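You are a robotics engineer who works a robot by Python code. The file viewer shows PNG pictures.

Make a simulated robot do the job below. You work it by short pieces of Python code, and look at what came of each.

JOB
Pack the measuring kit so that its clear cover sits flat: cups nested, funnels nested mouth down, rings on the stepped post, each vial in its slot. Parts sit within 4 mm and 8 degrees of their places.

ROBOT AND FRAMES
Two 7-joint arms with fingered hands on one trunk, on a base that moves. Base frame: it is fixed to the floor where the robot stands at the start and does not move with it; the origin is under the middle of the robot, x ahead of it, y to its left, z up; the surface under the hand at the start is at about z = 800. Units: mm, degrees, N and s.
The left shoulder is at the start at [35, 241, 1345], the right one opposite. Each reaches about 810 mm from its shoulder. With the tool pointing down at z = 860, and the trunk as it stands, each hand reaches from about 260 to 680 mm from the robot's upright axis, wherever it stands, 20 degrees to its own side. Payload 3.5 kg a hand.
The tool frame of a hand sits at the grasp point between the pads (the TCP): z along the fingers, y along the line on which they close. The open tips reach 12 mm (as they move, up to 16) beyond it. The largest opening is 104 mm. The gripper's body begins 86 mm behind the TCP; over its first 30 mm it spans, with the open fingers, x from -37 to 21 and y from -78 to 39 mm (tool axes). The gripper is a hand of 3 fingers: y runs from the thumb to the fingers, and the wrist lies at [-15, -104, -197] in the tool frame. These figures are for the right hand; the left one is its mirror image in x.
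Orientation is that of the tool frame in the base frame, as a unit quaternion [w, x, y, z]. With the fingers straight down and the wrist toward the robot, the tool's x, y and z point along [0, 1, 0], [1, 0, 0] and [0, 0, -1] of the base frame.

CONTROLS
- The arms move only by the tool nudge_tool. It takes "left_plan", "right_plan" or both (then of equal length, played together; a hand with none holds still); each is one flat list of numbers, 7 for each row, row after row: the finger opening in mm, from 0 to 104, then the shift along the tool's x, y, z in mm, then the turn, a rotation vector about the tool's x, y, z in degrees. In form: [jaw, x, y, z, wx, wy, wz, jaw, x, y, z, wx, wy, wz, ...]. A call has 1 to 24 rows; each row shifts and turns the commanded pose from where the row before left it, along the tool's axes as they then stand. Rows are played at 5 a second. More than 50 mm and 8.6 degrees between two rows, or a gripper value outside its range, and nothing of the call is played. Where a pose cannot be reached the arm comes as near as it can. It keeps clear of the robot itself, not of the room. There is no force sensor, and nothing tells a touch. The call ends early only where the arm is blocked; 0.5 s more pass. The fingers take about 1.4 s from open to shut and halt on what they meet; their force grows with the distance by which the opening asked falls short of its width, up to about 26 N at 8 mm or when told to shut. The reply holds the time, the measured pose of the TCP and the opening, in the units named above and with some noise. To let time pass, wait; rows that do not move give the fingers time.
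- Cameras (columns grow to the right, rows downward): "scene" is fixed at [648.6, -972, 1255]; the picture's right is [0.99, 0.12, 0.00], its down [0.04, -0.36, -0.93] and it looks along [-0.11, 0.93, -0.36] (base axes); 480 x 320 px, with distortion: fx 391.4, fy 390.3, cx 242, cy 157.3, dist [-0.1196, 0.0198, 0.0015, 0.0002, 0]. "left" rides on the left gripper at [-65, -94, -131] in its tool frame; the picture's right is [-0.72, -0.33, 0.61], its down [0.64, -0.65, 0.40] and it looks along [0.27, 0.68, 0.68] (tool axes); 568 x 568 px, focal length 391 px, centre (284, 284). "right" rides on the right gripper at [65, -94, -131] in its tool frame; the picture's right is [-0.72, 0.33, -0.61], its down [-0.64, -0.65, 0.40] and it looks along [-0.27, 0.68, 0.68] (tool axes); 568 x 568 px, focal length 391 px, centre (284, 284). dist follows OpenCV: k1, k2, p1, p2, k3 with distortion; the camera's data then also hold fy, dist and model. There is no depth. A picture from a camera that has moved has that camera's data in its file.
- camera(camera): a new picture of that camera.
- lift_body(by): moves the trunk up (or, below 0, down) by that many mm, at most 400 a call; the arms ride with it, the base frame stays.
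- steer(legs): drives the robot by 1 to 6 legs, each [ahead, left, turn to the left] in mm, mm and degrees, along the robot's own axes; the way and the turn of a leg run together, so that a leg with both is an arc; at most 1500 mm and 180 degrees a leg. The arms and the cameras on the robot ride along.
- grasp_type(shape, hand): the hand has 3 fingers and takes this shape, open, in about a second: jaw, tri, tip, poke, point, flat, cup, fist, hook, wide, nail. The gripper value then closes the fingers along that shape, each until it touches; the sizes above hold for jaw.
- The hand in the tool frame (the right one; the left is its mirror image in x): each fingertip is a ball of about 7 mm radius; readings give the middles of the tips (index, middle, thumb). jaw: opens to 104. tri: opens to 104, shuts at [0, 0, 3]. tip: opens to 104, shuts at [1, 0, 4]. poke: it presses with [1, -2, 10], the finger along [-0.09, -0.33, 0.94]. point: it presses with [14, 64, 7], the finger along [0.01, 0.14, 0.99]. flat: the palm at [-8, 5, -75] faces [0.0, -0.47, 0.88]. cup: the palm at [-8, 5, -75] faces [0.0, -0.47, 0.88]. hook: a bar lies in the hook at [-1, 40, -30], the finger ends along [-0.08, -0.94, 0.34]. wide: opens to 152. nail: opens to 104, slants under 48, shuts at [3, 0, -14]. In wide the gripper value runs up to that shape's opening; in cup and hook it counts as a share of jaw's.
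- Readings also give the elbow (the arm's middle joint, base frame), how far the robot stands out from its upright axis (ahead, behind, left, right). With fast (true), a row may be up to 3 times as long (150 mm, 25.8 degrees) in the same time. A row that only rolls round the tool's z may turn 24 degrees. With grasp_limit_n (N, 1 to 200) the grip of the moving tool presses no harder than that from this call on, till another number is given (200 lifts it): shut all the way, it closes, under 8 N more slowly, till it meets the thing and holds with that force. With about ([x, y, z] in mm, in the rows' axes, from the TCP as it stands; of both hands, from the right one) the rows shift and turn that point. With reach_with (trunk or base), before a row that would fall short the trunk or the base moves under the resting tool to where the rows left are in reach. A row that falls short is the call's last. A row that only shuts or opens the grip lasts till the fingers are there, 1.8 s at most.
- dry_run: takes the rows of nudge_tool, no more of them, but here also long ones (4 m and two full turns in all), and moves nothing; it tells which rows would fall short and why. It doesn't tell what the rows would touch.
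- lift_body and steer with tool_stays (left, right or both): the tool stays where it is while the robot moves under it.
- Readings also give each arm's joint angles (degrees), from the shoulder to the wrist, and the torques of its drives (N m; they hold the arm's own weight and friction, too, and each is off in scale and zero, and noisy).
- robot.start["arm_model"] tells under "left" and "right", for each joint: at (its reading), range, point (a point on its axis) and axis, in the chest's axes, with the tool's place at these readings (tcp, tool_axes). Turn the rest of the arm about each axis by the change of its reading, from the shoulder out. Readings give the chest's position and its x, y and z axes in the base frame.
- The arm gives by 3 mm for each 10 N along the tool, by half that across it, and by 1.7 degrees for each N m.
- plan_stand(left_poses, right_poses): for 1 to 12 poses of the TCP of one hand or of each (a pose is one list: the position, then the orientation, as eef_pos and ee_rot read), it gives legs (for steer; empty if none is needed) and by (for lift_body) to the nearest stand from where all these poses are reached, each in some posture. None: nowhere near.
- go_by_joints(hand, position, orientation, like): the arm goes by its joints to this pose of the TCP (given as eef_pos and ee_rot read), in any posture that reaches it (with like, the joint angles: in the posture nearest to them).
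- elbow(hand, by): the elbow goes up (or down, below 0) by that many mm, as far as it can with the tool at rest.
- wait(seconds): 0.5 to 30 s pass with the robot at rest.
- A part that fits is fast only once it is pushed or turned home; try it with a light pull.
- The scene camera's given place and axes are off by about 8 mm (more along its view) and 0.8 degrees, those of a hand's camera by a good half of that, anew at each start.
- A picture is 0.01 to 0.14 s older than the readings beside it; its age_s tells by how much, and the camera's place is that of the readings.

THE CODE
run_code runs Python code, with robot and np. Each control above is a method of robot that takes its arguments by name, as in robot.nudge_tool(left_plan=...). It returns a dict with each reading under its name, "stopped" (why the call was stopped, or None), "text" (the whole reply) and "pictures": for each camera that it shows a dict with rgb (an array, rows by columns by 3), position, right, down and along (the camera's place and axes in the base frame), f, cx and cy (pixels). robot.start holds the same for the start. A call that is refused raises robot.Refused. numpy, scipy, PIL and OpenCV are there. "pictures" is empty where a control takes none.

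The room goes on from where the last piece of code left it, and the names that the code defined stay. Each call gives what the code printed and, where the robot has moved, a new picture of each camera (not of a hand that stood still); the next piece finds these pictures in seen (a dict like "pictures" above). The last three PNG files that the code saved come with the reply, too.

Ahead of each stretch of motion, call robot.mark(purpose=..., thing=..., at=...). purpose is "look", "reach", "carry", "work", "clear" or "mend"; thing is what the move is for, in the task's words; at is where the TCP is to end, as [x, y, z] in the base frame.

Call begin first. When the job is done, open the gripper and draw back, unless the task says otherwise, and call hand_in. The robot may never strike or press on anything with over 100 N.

Request:
begin()

```text
The code runs in /workdir/runs/start0.
clock: 0.0
left_eef_pos: [377.3, 159.1, 1087.2]
left_ee_rot: [0.0, 0.706, 0.708, 0.0]
left_gripper_width: 104.1
left_shape: jaw
left_fingertips: [[-6.4, 57.7, 3.3], [11.4, 59.0, 4.1], [-0.7, -58.9, 2.8]]
left_joint angles: [13.6, -2.1, -15.7, 139.9, -9.6, -115.0, 9.2]
left_joint torques: [7.24, -1.86, -0.05, 2.88, -0.04, 0.53, 0.1]
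left_elbow: [124.2, 220.7, 1055.4]
right_eef_pos: [421.5, -215.8, 1034.3]
right_ee_rot: [0.0, 0.707, 0.707, 0.001]
right_gripper_width: 103.5
right_shape: jaw
right_fingertips: [[6.3, 57.9, 2.4], [-11.3, 58.7, 4.0], [-1.1, -59.1, 1.8]]
right_joint angles: [15.8, 27.8, -20.0, 128.9, 15.4, -95.9, 32.1]
right_joint torques: [7.0, 2.09, 2.76, 3.24, -0.28, 0.58, 0.04]
right_elbow: [124.0, -373.1, 1085.5]
trunk travel left (down, up): [-440.0, 314.0]
robot x, y, heading: [0.3, -2.2, 0.1]
stands out: [497.0, 240.0, 295.0, 442.0]
chest position: [15.1, 0.6, 1345.8]
chest axes: [[0.9991, 0.0, -0.043], [0.0, 1.0, 0.0], [0.043, 0.0, 0.9991]]
at 0 s; pictures: scene, right, left
```

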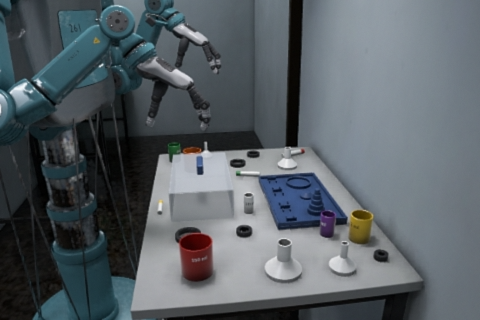

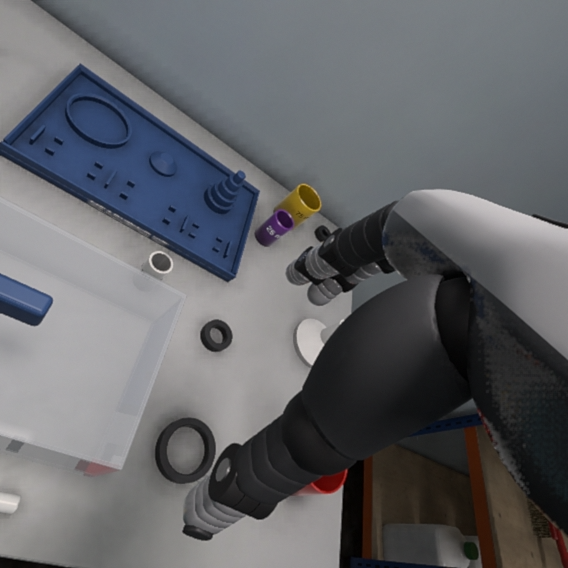

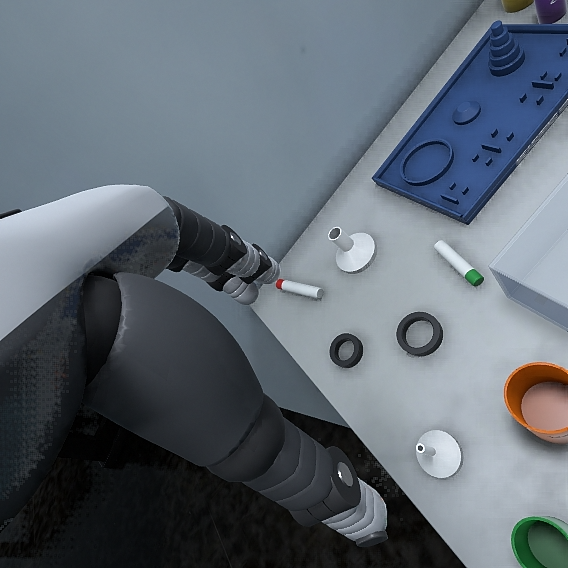

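```python
import cv2, os, json
from PIL import Image
S=robot.start
print(S.keys())
for k,p in S['pictures'].items():
    print(k,{a:(b if a!='rgb' else b.shape) for a,b in p.items()})
print(json.dumps(S['arm_model'],default=str)[:3000])
print(os.getcwd(), os.listdir('.'))
def up(img,name,s=3,box=None):
    if box is not None:
        x0,y0,x1,y1=box; img=img[y0:y1,x0:x1]
    Image.fromarray(cv2.resize(img,None,fx=s,fy=s,interpolation=cv2.INTER_CUBIC)).save(name)
up(S['pictures']['scene']['rgb'],'s.png',4,(120,120,440,320))
up(S['pictures']['right']['rgb'],'r.png',2)
up(S['pictures']['left']['rgb'],'l.png',2)
```

```text
dict_keys(['stopped', 'text', 'clock', 'left_eef_pos', 'left_ee_rot', 'left_gripper_width', 'left_shape', 'left_fingertips', 'left_joint angles', 'left_joint torques', 'left_elbow', 'right_eef_pos', 'right_ee_rot', 'right_gripper_width', 'right_shape', 'right_fingertips', 'right_joint angles', 'right_joint torques', 'right_elbow', 'trunk travel left (down, up)', 'robot x, y, heading', 'stands out', 'chest position', 'chest axes', 'pictures', 'arm_model'])
scene {'position': array([ 648.6, -972. , 1255. ]), 'right': array([0.9926, 0.1215, 0.    ]), 'down': array([ 0.0437, -0.3568, -0.9332]), 'along': array([-0.1134,  0.9262, -0.3595]), 'f': 391.4, 'cx': 242.0, 'cy': 157.3, 'fy': 390.3, 'dist': array([-0.1196,  0.0198,  0.0015,  0.0002,  0.    ]), 'model': 'radial', 'age_s': 0.097, 'rgb': (320, 480, 3)}
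right {'position': array([ 327.3, -151.7, 1166.4]), 'right': array([ 0.3271, -0.7192,  0.6129]), 'down': array([-0.6526, -0.6411, -0.4039]), 'along': array([ 0.6835, -0.2678, -0.6791]), 'f': 391.0, 'cx': 284.0, 'cy': 284.0, 'age_s': 0.107, 'rgb': (568, 568, 3)}
left {'position': array([ 283.6,   94.7, 1218.6]), 'right': array([-0.3266, -0.7176, -0.615 ]), 'down': array([-0.6511,  0.6426, -0.4039]), 'along': array([ 0.6851,  0.2685, -0.6771]), 'f': 391.0, 'cx': 284.0, 'cy': 284.0, 'age_s': 0.086, 'rgb': (568, 568, 3)}
{"left": {"at": [13.58, -2.15, -15.7, 139.94, -9.58, -115.05, 9.24], "range": [[-66.0, 170.0], [-23.0, 147.0], [-147.0, 147.0], [2.0, 144.0], [-164.0, 164.0], [-115.0, 115.0], [-172.0, 172.0]], "point": [[20.0, 173.5, 0.0], [20.0, 240.5, 0.0], [41.2, 237.1, -87.9], [117.6, 221.4, -286.2], [180.0, 201.9, -219.2], [259.7, 174.3, -49.7], [294.7, 174.3, -92.2]], "axis": [[0.0, -1.0, 0.0], [0.972, 0.0, 0.2349], [-0.2347, 0.0375, 0.9713], [-0.2715, -0.962, -0.0285], [-0.4211, 0.1454, -0.8953], [-0.1238, -0.9871, -0.1021], [-0.6357, -0.0001, 0.7719]], "slides": [false, false, false, false, false, false, false], "tcp": [372.6, 159.2, -242.3], "tool_axes": [[-0.0002, 1.0, 0.0], [0.9991, 0.0002, 0.0431], [0.0431, 0.0, -0.9991]]}, "right": {"at": [15.83, 27.76, -20.04, 128.89, 15.38, -95.87, 32.08], "range": [[-66.0, 170.0], [-23.0, 147.0], [-147.0, 147.0], [2.0, 144.0], [-164.0, 164.0], [-115.0, 115.0], [-172.0, 172.0]], "point": [[20.0, -173.5, 0.0], [20.0, -240.5, 0.0], [41.8, -282.7, -77.0], [120.0, -372.3, -253.8], [194.7, -330.2, -216.2], [305.6, -230.1, -99.9], [340.5, -230.1, -142.4]], "axis": [[0.0, -1.0, 0.0], [-0.9621, 0.0, -0.2728], [0.2414, -0.4658, -0.8513], [0.2102, -0.8313, 0.5145], [0.5857, 0.5284, 0.6146], [0.4103, -0.8472, 0.3374], [0.6354, 0.0001, -0.7722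]], "slides": [false, false, false, false, false, false, false], "tcp": [418.4, -215.0, -292.5], "tool_axes": [[-0.0001, 1.0, 0.0001], [0.9991, 0.0001, 0.0427], [0.0427, 0.0001, -0.9991]]}}
/workdir/runs/start0 ['now.json', '.link', '.new', '.mark', '.shown', 'printed.txt', 'pics']
at 0 s; pictures: s.png, r.png, l.png
```

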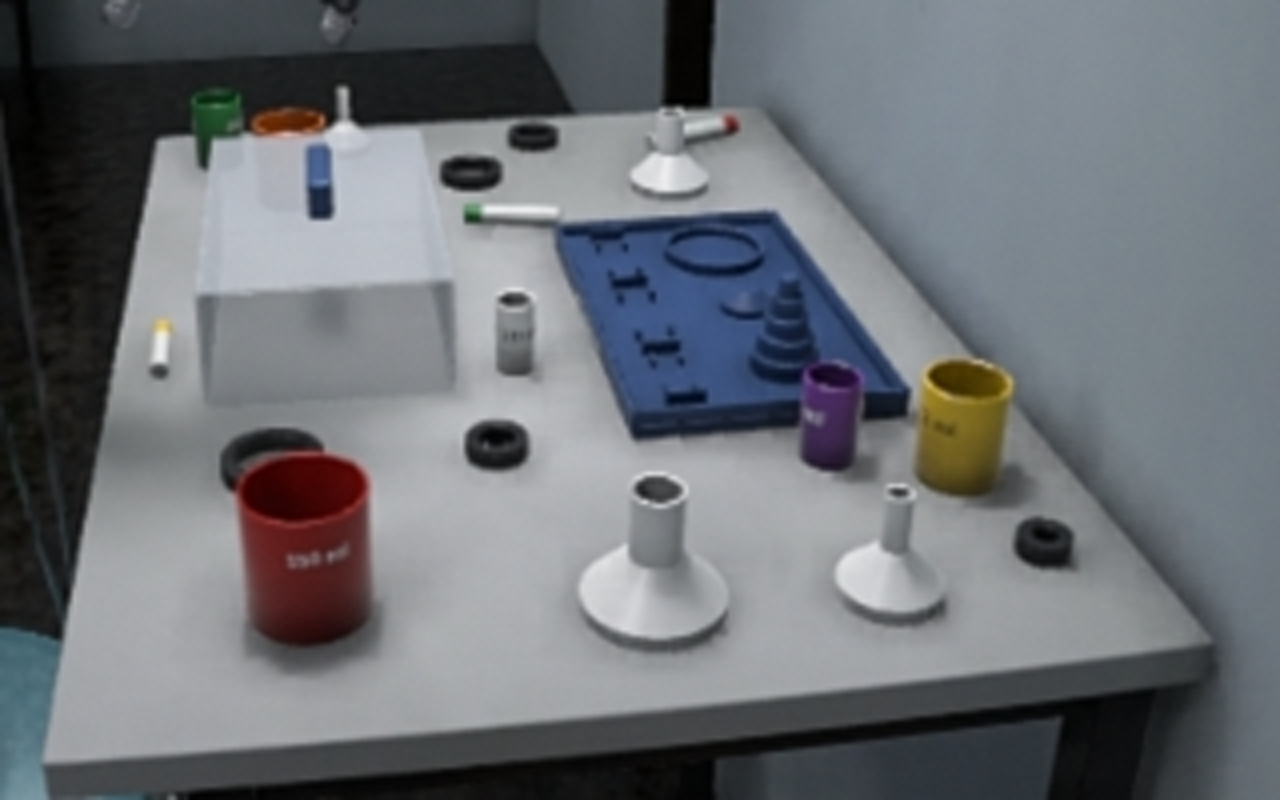

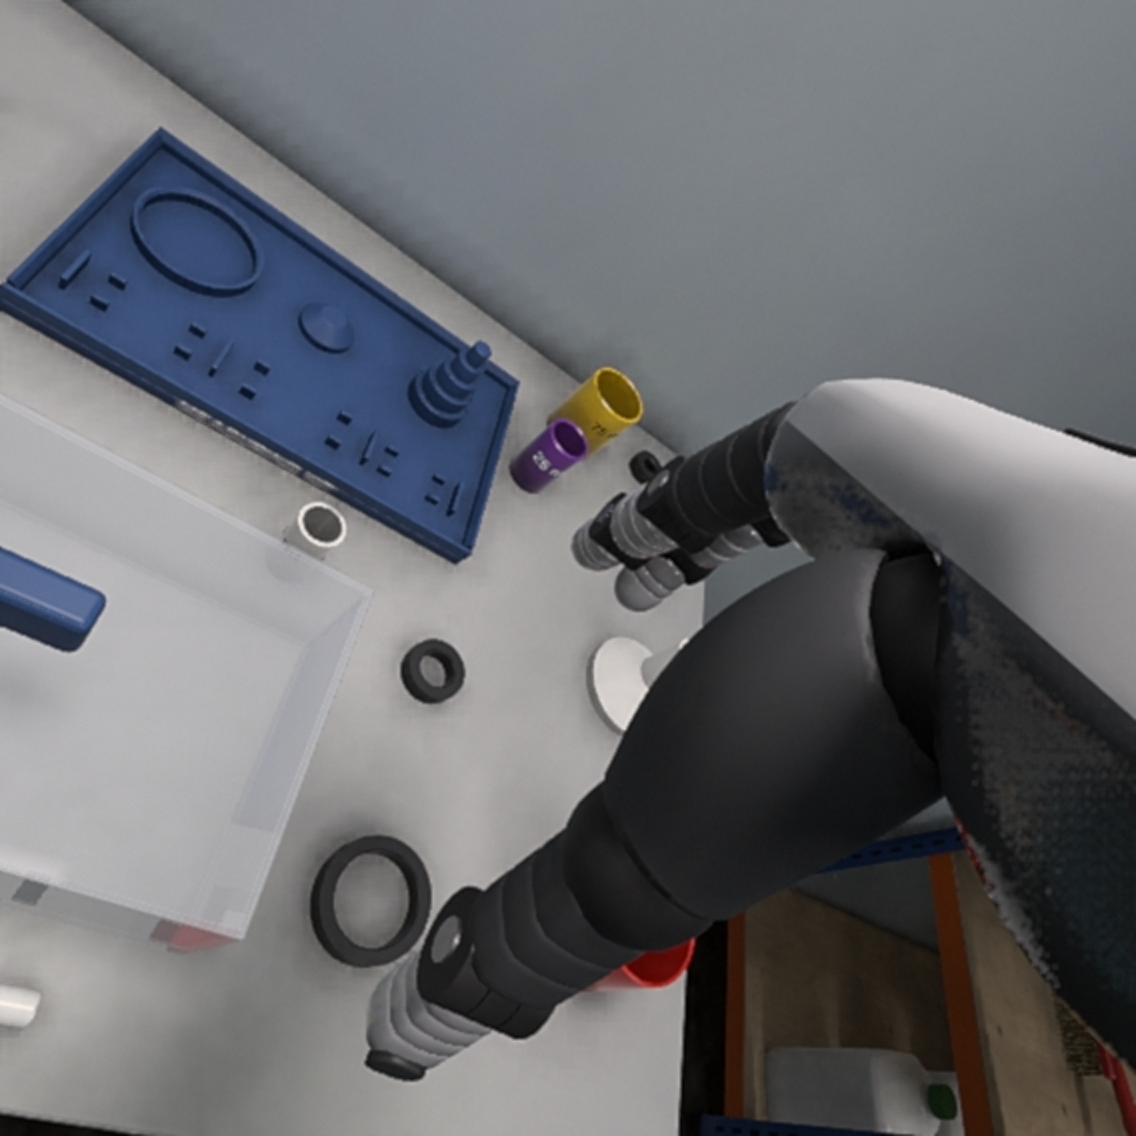

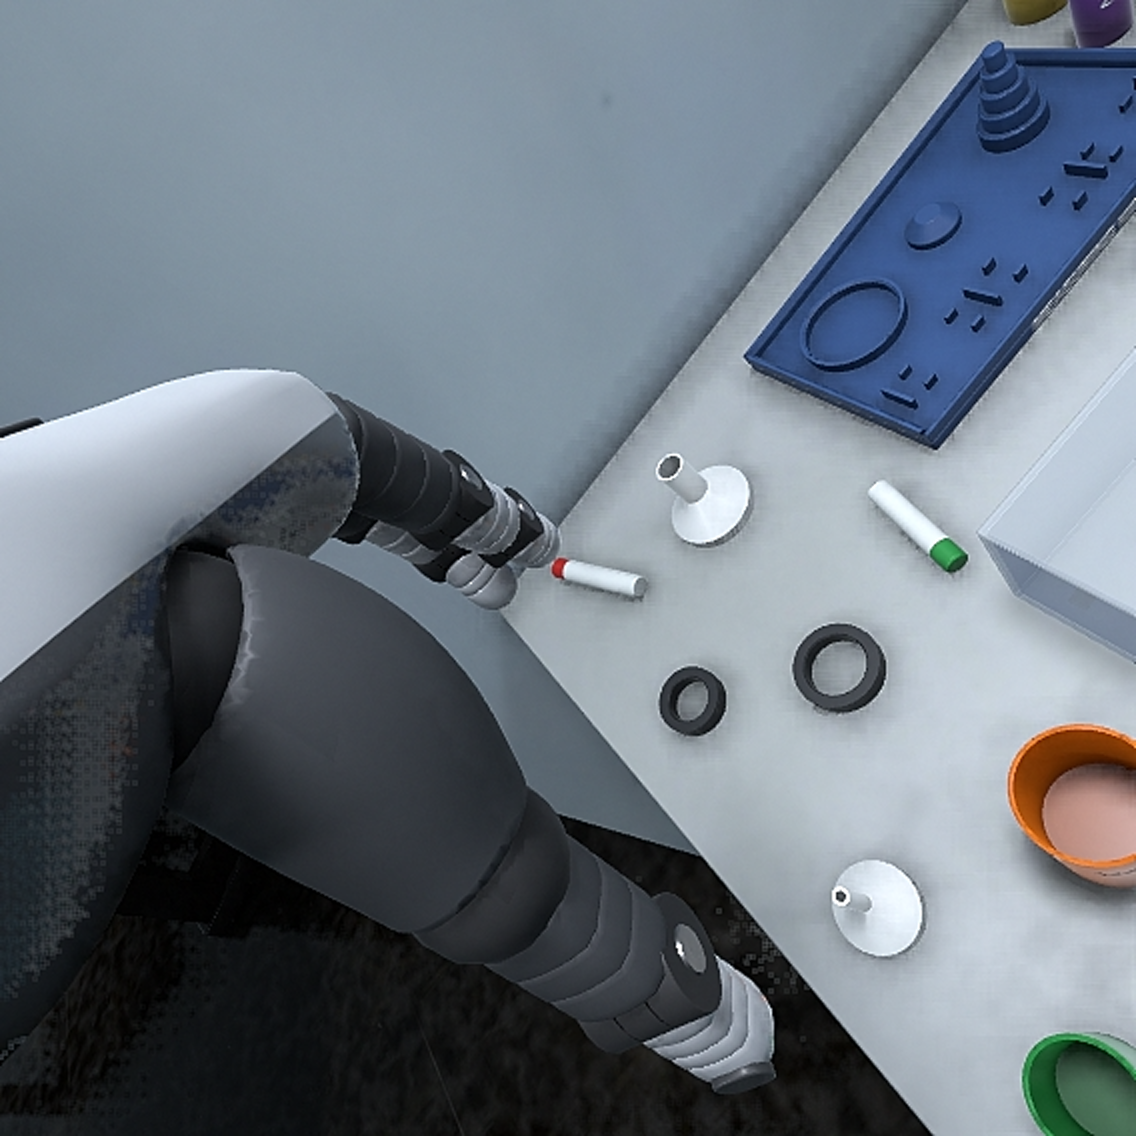

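```python
import time
from scipy.spatial.transform import Rotation as Rot
from scipy.optimize import least_squares
def camR(p): return np.array([p['right'],p['down'],p['along']],float)
def proj(p,X):
    X=np.asarray(X,float); c=(X-p['position'])@camR(p).T
    x=c[...,0]/c[...,2]; y=c[...,1]/c[...,2]
    if 'dist' in p and p['dist'] is not None:
        k1,k2,p1,p2,k3=p['dist']; r2=x*x+y*y
        g=1+k1*r2+k2*r2*r2+k3*r2**3
        x,y=x*g+2*p1*x*y+p2*(r2+2*x*x), y*g+p1*(r2+2*y*y)+2*p2*x*y
    return np.stack([p['f']*x+p['cx'],p.get('fy',p['f'])*y+p['cy']],-1)
def ray(p,uv):
    uv=np.asarray(uv,float)
    x=(uv[...,0]-p['cx'])/p['f']; y=(uv[...,1]-p['cy'])/p.get('fy',p['f'])
    if 'dist' in p and p['dist'] is not None:
        k1,k2,p1,p2,k3=p['dist']; x0,y0=x,y
        for _ in range(20):
            r2=x*x+y*y; g=1+k1*r2+k2*r2*r2+k3*r2**3
            x,y=(x0-2*p1*x*y-p2*(r2+2*x*x))/g,(y0-p1*(r2+2*y*y)-2*p2*x*y)/g
    d=np.stack([x,y,np.ones_like(x)],-1)@camR(p)
    return d/np.linalg.norm(d,axis=-1,keepdims=True)
def onz(p,uv,z):
    d=ray(p,uv); t=(z-p['position'][2])/d[...,2]
    return p['position']+d*t[...,None]
def tri(obs):
    A=np.zeros((3,3));b=np.zeros(3)
    for p,uv in obs:
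        d=ray(p,uv);M=np.eye(3)-np.outer(d,d);A+=M;b+=M@p['position']
    X=np.linalg.solve(A,b)
    return X,[np.round(proj(p,X)-np.array(uv),1) for p,uv in obs]
def ortho(p,z,xr,yr,s=1.5,grid=50):
    # picture: up=+x, left=+y
    xs=np.arange(xr[1],xr[0],-1/s); ys=np.arange(yr[1],yr[0],-1/s)
    Y,X=np.meshgrid(ys,xs); P=np.stack([X,Y,np.full_like(X,z)],-1)
    uv=proj(p,P).astype(np.float32)
    im=cv2.remap(p['rgb'],uv[...,0],uv[...,1],cv2.INTER_CUBIC)
    im[((P-p['position'])@np.array(p['along']))<0]=0
    im=im.copy()
    if grid:
        for x in range(int(np.ceil(xr[0]/grid)*grid),int(xr[1]),grid):
            r=int((xr[1]-x)*s); cv2.line(im,(0,r),(12,r),(255,255,0),1); cv2.putText(im,str(x),(14,r+4),0,0.4,(255,255,0),1)
            for y in range(int(np.ceil(yr[0]/grid)*grid),int(yr[1]),grid):
                c=int((yr[1]-y)*s); cv2.drawMarker(im,(c,r),(255,0,255),0,5,1)
        for y in range(int(np.ceil(yr[0]/grid)*grid),int(yr[1]),grid):
            c=int((yr[1]-y)*s); cv2.putText(im,str(y),(c-12,12),0,0.4,(255,255,0),1)
    return im
P0=S['pictures']
for k in P0:
    Image.fromarray(ortho(P0[k],800,(220,860),(-520,520),1.4)).save(k+'_o.png')
```

```text
at 0 s; pictures: scene_o.png, right_o.png, left_o.png
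```

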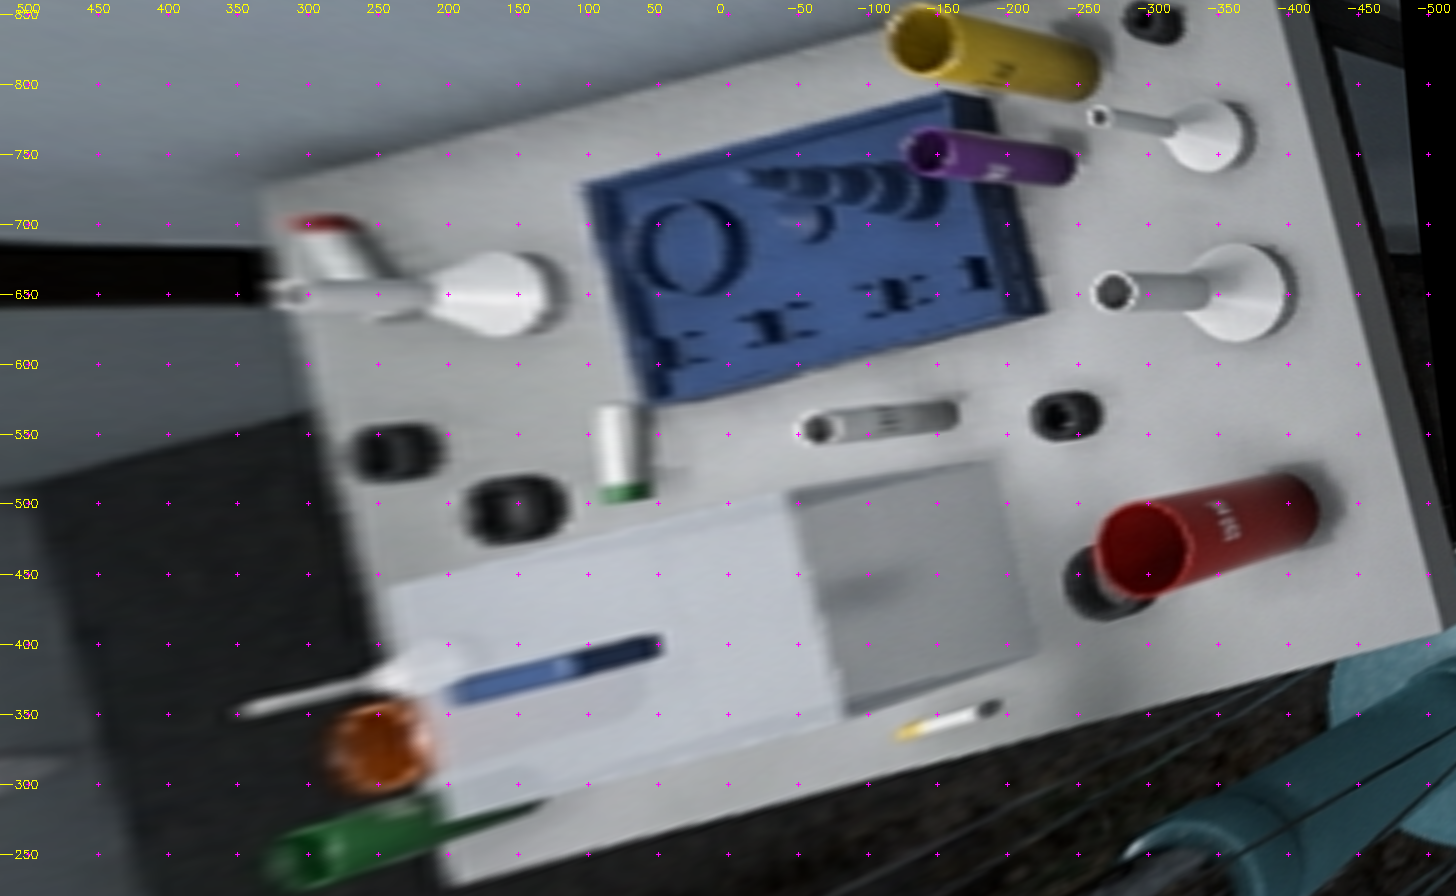

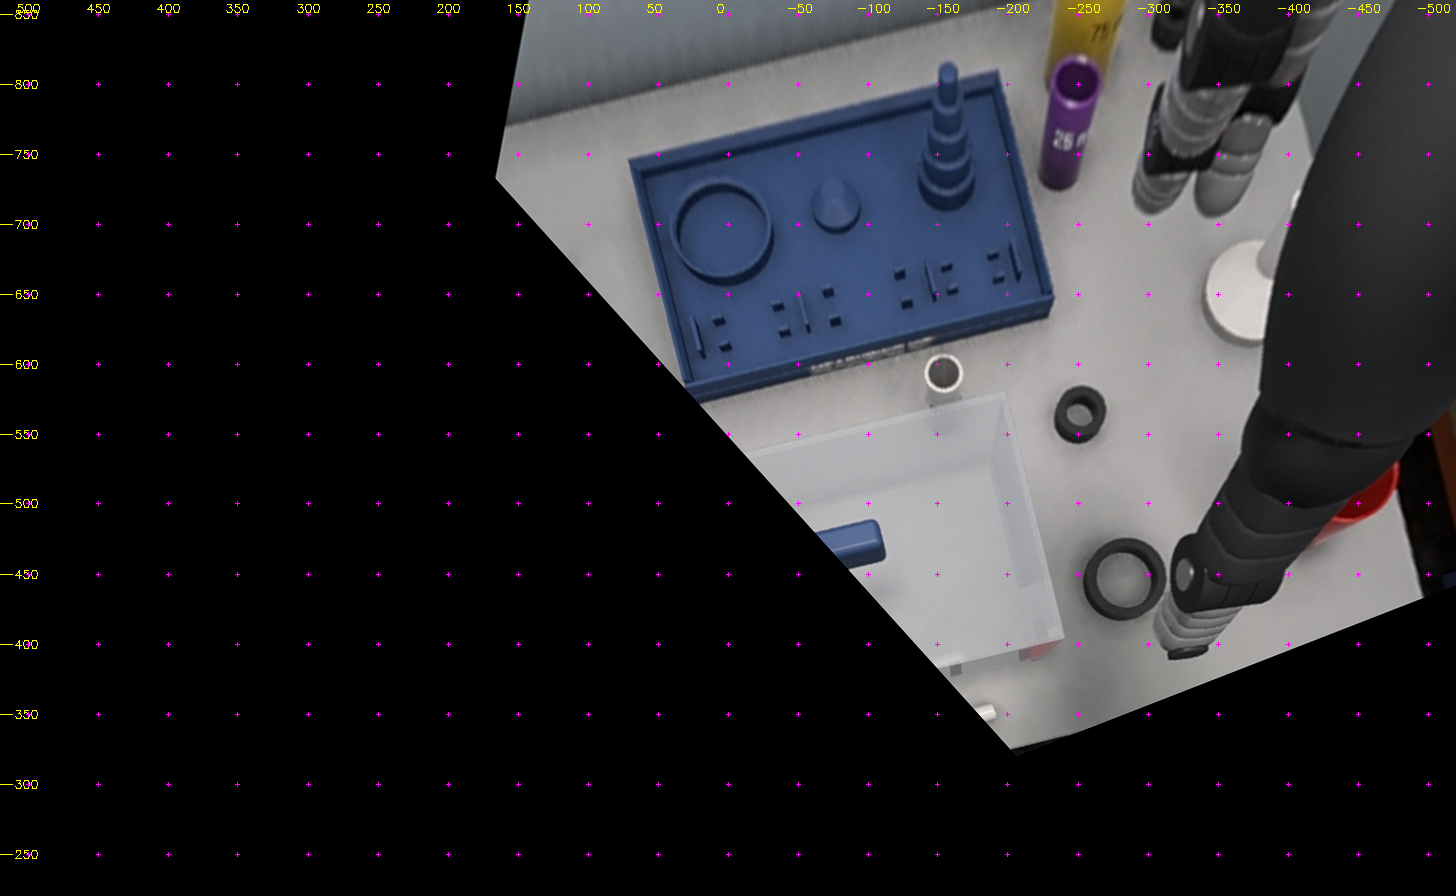

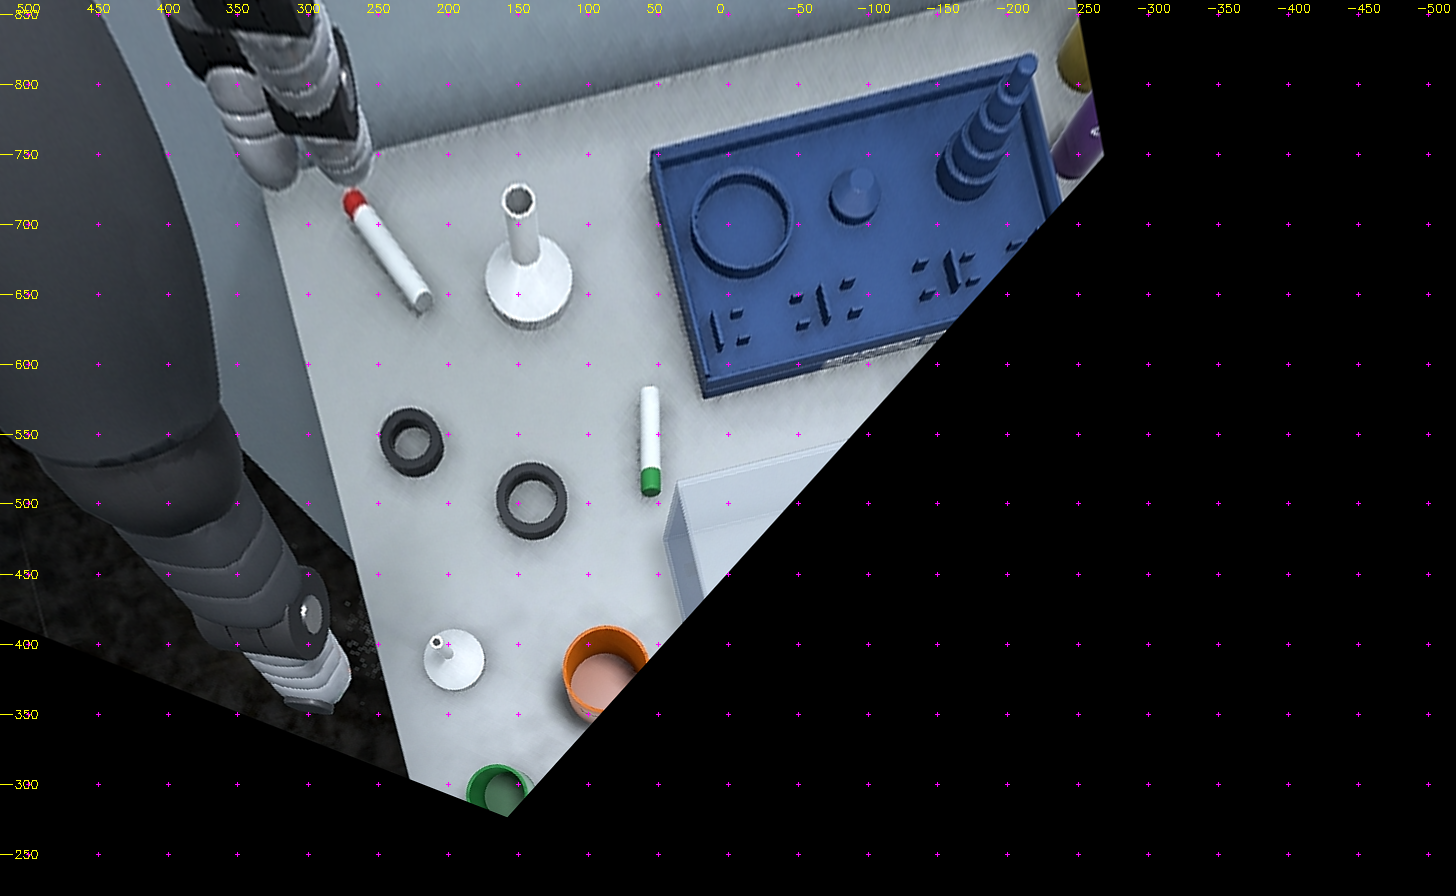

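```python
def snap(cam,n=6):
    ims=[];ps=[];rs=[]
    for i in range(n):
        r=robot.camera(camera=cam); p=r['pictures'][cam]; ims.append(p['rgb'].astype(np.float32)); ps.append(p); rs.append(r)
    q=dict(ps[-1]); q['rgb']=np.clip(np.mean(ims,0)+.5,0,255).astype(np.uint8); q['f32']=np.mean(ims,0)
    q['position']=np.mean([p['position'] for p in ps],0)
    M=np.mean([camR(p) for p in ps],0); U,_,Vt=np.linalg.svd(M); M=U@Vt
    q['right'],q['down'],q['along']=M; q['cam']=cam
    q['spread']=np.std([p['position'] for p in ps],0); q['reads']=[{k:v for k,v in r.items() if k!='pictures'} for r in rs]
    return q
A={k:snap(k,10) for k in ['scene','right','left']}
for k in A: print(k,A[k]['position'],A[k]['spread'],camR(A[k]).round(4))
print(A['right']['reads'][0]); print(A['right']['reads'][1]['text'])
up(A['scene']['rgb'],'s1.png',8,(140,135,300,235))
up(A['scene']['rgb'],'s2.png',8,(255,135,405,290))
up(A['right']['rgb'],'r.png',4,(0,50,340,300))
```

```text
scene [ 648.6 -972.  1255. ] [1.13686838e-13 0.00000000e+00 0.00000000e+00] [[ 0.9926  0.1215  0.    ]
 [ 0.0437 -0.3568 -0.9332]
 [-0.1134  0.9262 -0.3595]]
right [ 327.3 -151.7 1166.4] [5.68434189e-14 2.84217094e-14 2.27373675e-13] [[ 0.3272 -0.7192  0.6129]
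 [-0.6526 -0.6411 -0.4039]
 [ 0.6835 -0.2678 -0.6791]]
left [ 283.6   94.7 1218.6] [5.68434189e-14 1.42108547e-14 2.27373675e-13] [[-0.3266 -0.7176 -0.6151]
 [-0.6511  0.6426 -0.4039]
 [ 0.6851  0.2685 -0.6771]]
{'stopped': None, 'text': 'taken', 'taken': ''}
taken
at 0 s; pictures: s1.png, s2.png, r.png
```

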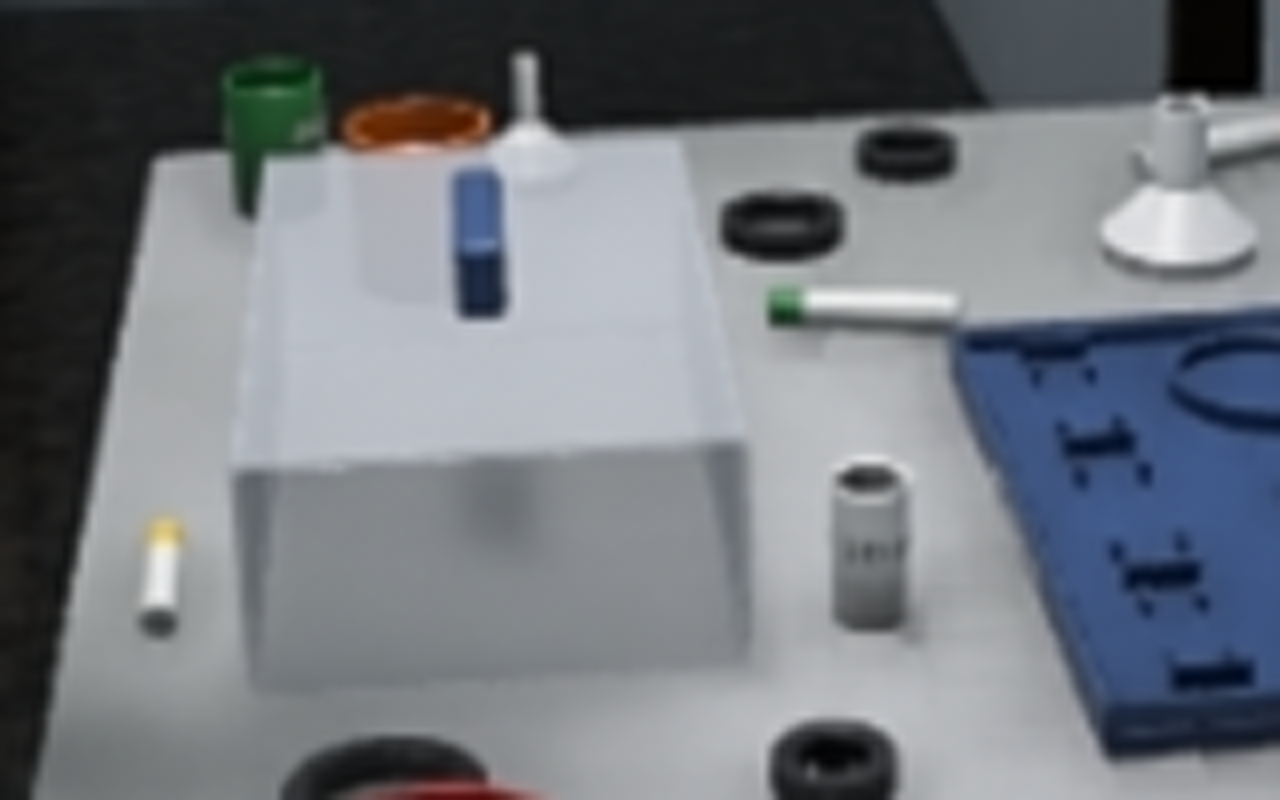

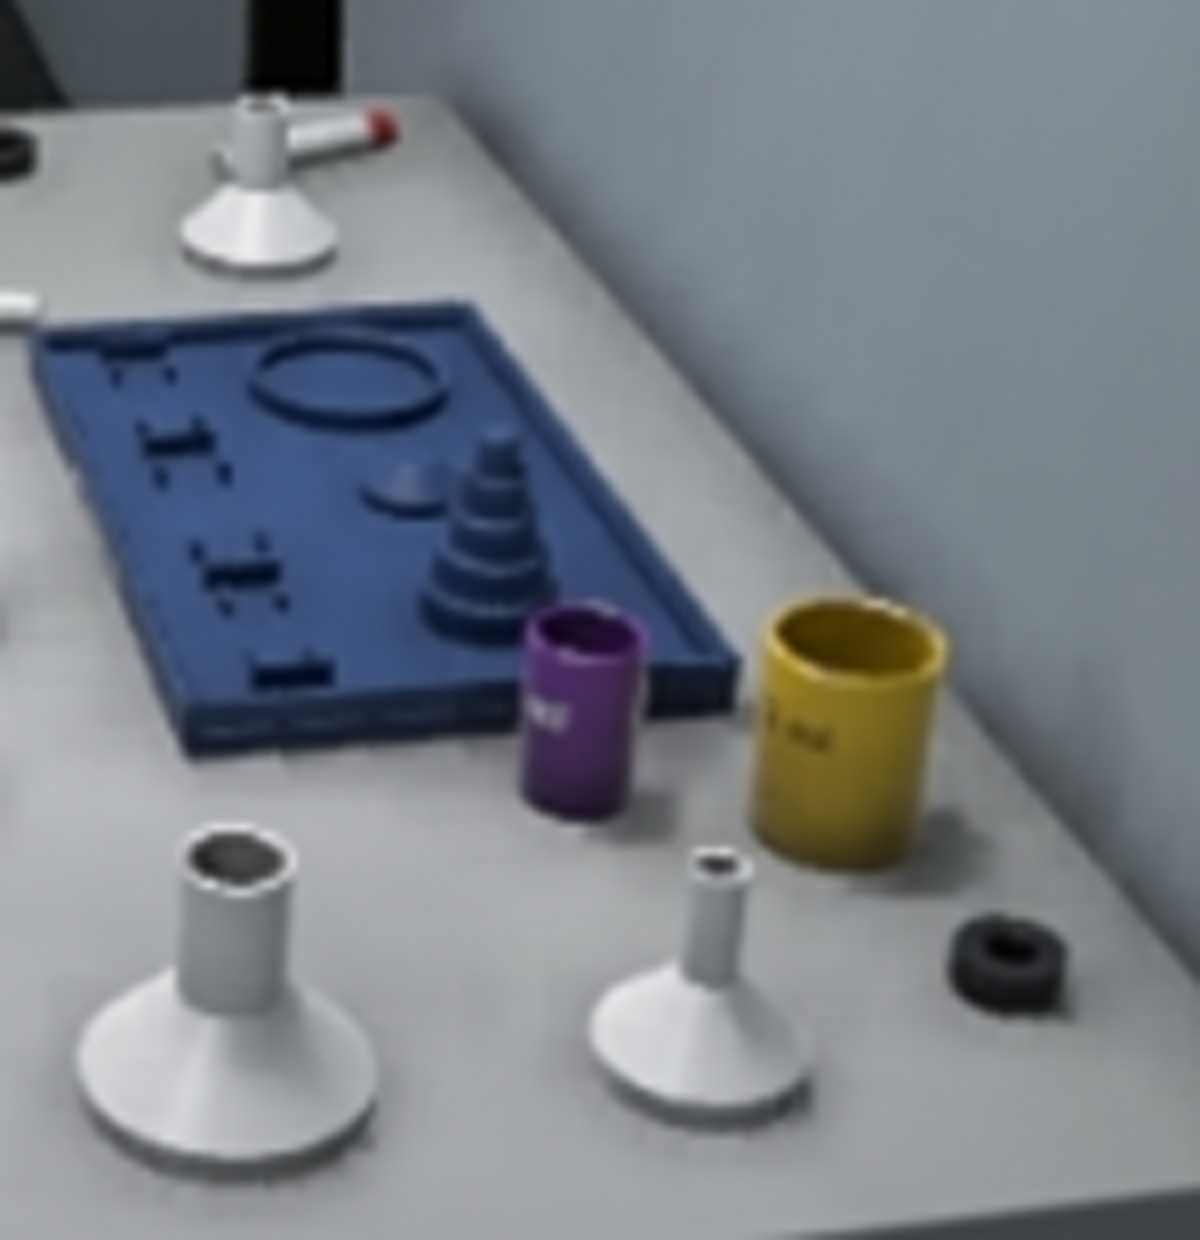

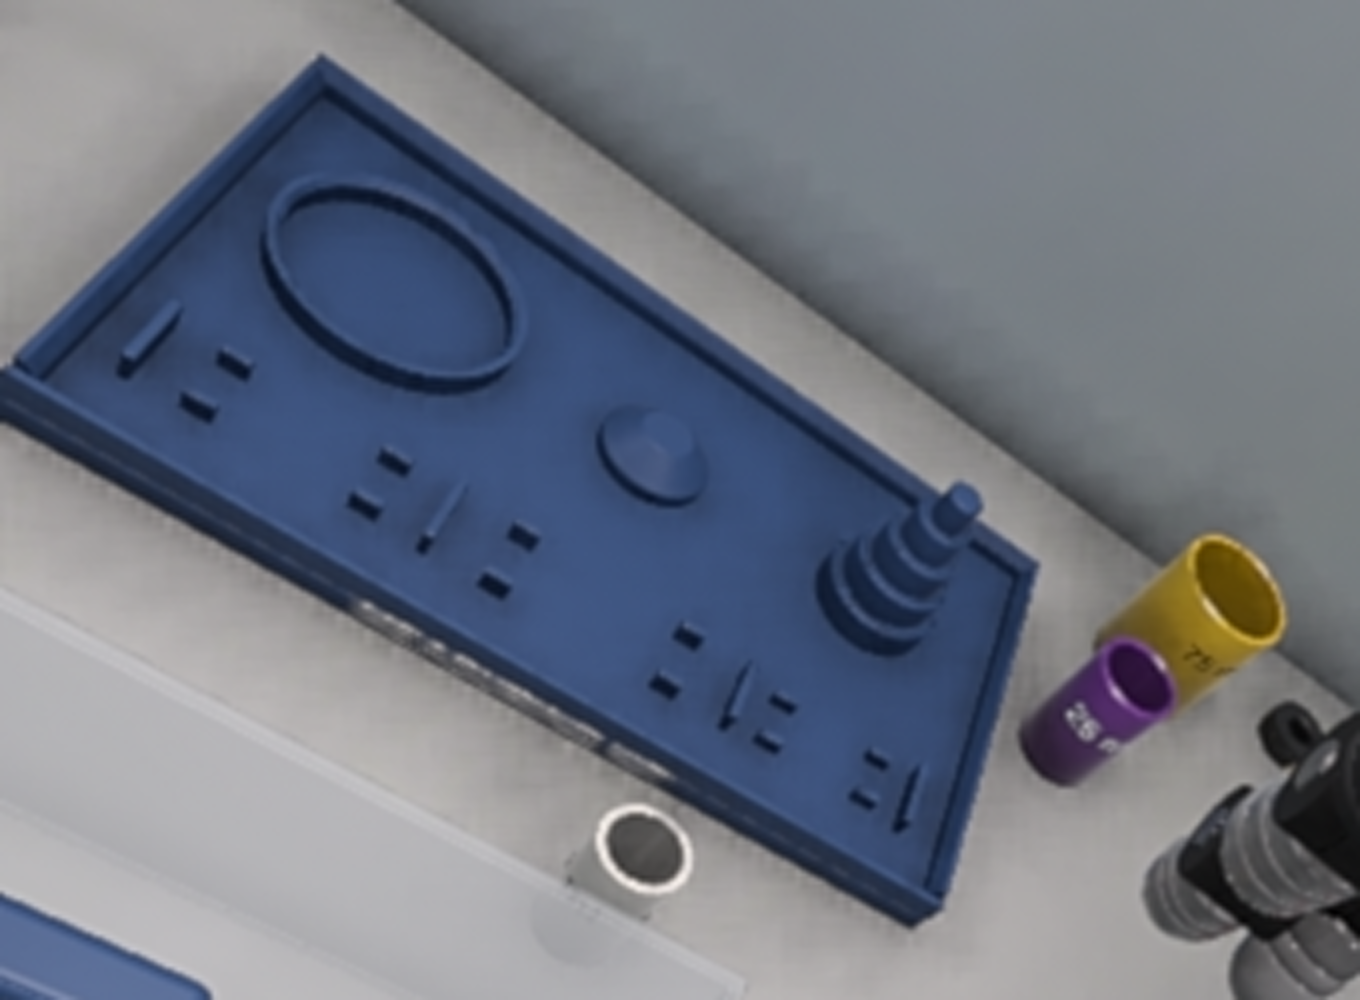

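```python
def cp(X,Y,s,x0=0,y0=0): return np.array([x0+(X+.5)/s-.5,y0+(Y+.5)/s-.5])
R4=lambda X,Y:cp(X,Y,4,0,50); L2=lambda X,Y:cp(X,Y,2); R2=L2; S8=lambda X,Y:cp(X,Y,8,255,135); S8a=lambda X,Y:cp(X,Y,8,140,135); S4=lambda X,Y:cp(X,Y,4,120,120)
pts={'tFL':{'right':R4(322,55),'left':L2(744,358),'scene':S8(470,300)},
'tFR':{'right':R4(1038,566),'scene':S8(740,655)},
'tNRb':{'right':R4(912,928),'scene':S8(190,758)},
'tNR':{'right':R4(945,900),'scene':S8(183,708)},
'tNLb':{'left':L2(938,449),'scene':S8(35,372)},
'post':{'right':R4(962,497),'left':L2(993,50),'scene':S8(500,437)},
'cone':{'right':R4(657,432),'left':L2(934,214),'scene':S8(410,472)},
'seat':{'right':R4(396,279),'left':L2(853,321),'scene':S8(348,373)},
'yel':{'right':R4(1236,591),'scene':S8(855,638)},
'pur':{'right':R4(1138,675),'scene':S8(585,627)},
'wht':{'right':R4(644,850),'scene':S8a(870,477)},
'ora':{'left':L2(1085,797),'scene':S8a(418,125)},
'grn':{'left':L2(1085,1092),'scene':S8a(273,75)},
'f1':{'left':L2(840,896),'scene':S8a(525,54)},
'f3':{'left':L2(670,468),'scene':S8(260,103)},
'r2':{'right':R2(434,669),'scene':S4(497,435)},
'r3':{'left':L2(691,700),'scene':S8a(906,143)},
'r4':{'left':L2(838,665),'scene':S8a(783,214)},
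'r1':{'right':R2(648,464),'scene':S8(1010,948)},
'cNR':{'right':R2(243,938),'scene':S8a(232,470)},
'cFR':{'right':R2(373,592),'scene':S8a(748,440)},
'cFL':{'left':L2(978,535),'scene':S8a(680,140)},
}
def adj(p,d):
    q=dict(p); M=camR(p); q['position']=p['position']+np.asarray(d[:3])@M
    M2=Rot.from_rotvec(np.radians(d[3:6])).as_matrix().T@M
    q['right'],q['down'],q['along']=M2; return q
names=list(pts); cams=['scene','right','left']
X0=np.array([tri([(A[c],uv) for c,uv in pts[n].items()])[0] for n in names])
def res(x):
    D={c:adj(A[c],x[6*i:6*i+6]) for i,c in enumerate(cams)}; X=x[18:].reshape(-1,3); r=[]
    for n,Xn in zip(names,X):
        for c,uv in pts[n].items(): r+=list((proj(D[c],Xn)-uv)/0.5)
    r+=list(x[:6]/[5,5,8,.5,.5,.5])+list(x[6:18]/([2.7,2.7,2.7,.27,.27,.27]*2))
    return np.array(r)
sol=least_squares(res,np.r_[np.zeros(18),X0.ravel()],loss='soft_l1')
print(sol.x[:18].reshape(3,6).round(2), np.abs(sol.fun).mean())
XP=dict(zip(names,sol.x[18:].reshape(-1,3)))
for n in names: print(n,XP[n].round(1))
CAL0={c:sol.x[6*i:6*i+6] for i,c in enumerate(cams)}
```

```text
[[-3.05 -2.44 -1.78  0.03  0.06  0.43]
 [ 1.98 -0.09 -0.41  0.15  0.03 -0.09]
 [ 0.32  1.28  2.73 -0.2  -0.15  0.15]] 0.4011074691512121
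tFL [726.2  60.7 819.3]
tFR [ 785.9 -191.   821.1]
tNRb [ 634.4 -229.   803.1]
tNR [ 635.5 -229.1  820.8]
tNLb [571.4  21.5 802.5]
post [ 719.2 -155.2  870. ]
cone [696.7 -79.1 825.6]
seat [679.9  -2.  818.4]
yel [ 804.8 -247.9  859.8]
pur [ 737.5 -235.   853.3]
wht [ 560.5 -154.5  848.4]
ora [366.2  92.6 862. ]
grn [292.8 157.3 857.2]
f1 [385.5 195.9 855.9]
f3 [647.5 144.6 862.6]
r2 [ 560.  -248.9  812.5]
r3 [535.9 225.2 811.9]
r4 [495.7 141.5 811.9]
r1 [ 838.1 -313.8  812.1]
cNR [ 390.5 -223.5  875.7]
cFR [ 529.9 -189.8  875.9]
cFL [472.   51.1 875.1]
at 0 s; pictures: none, as the robot has not moved
```

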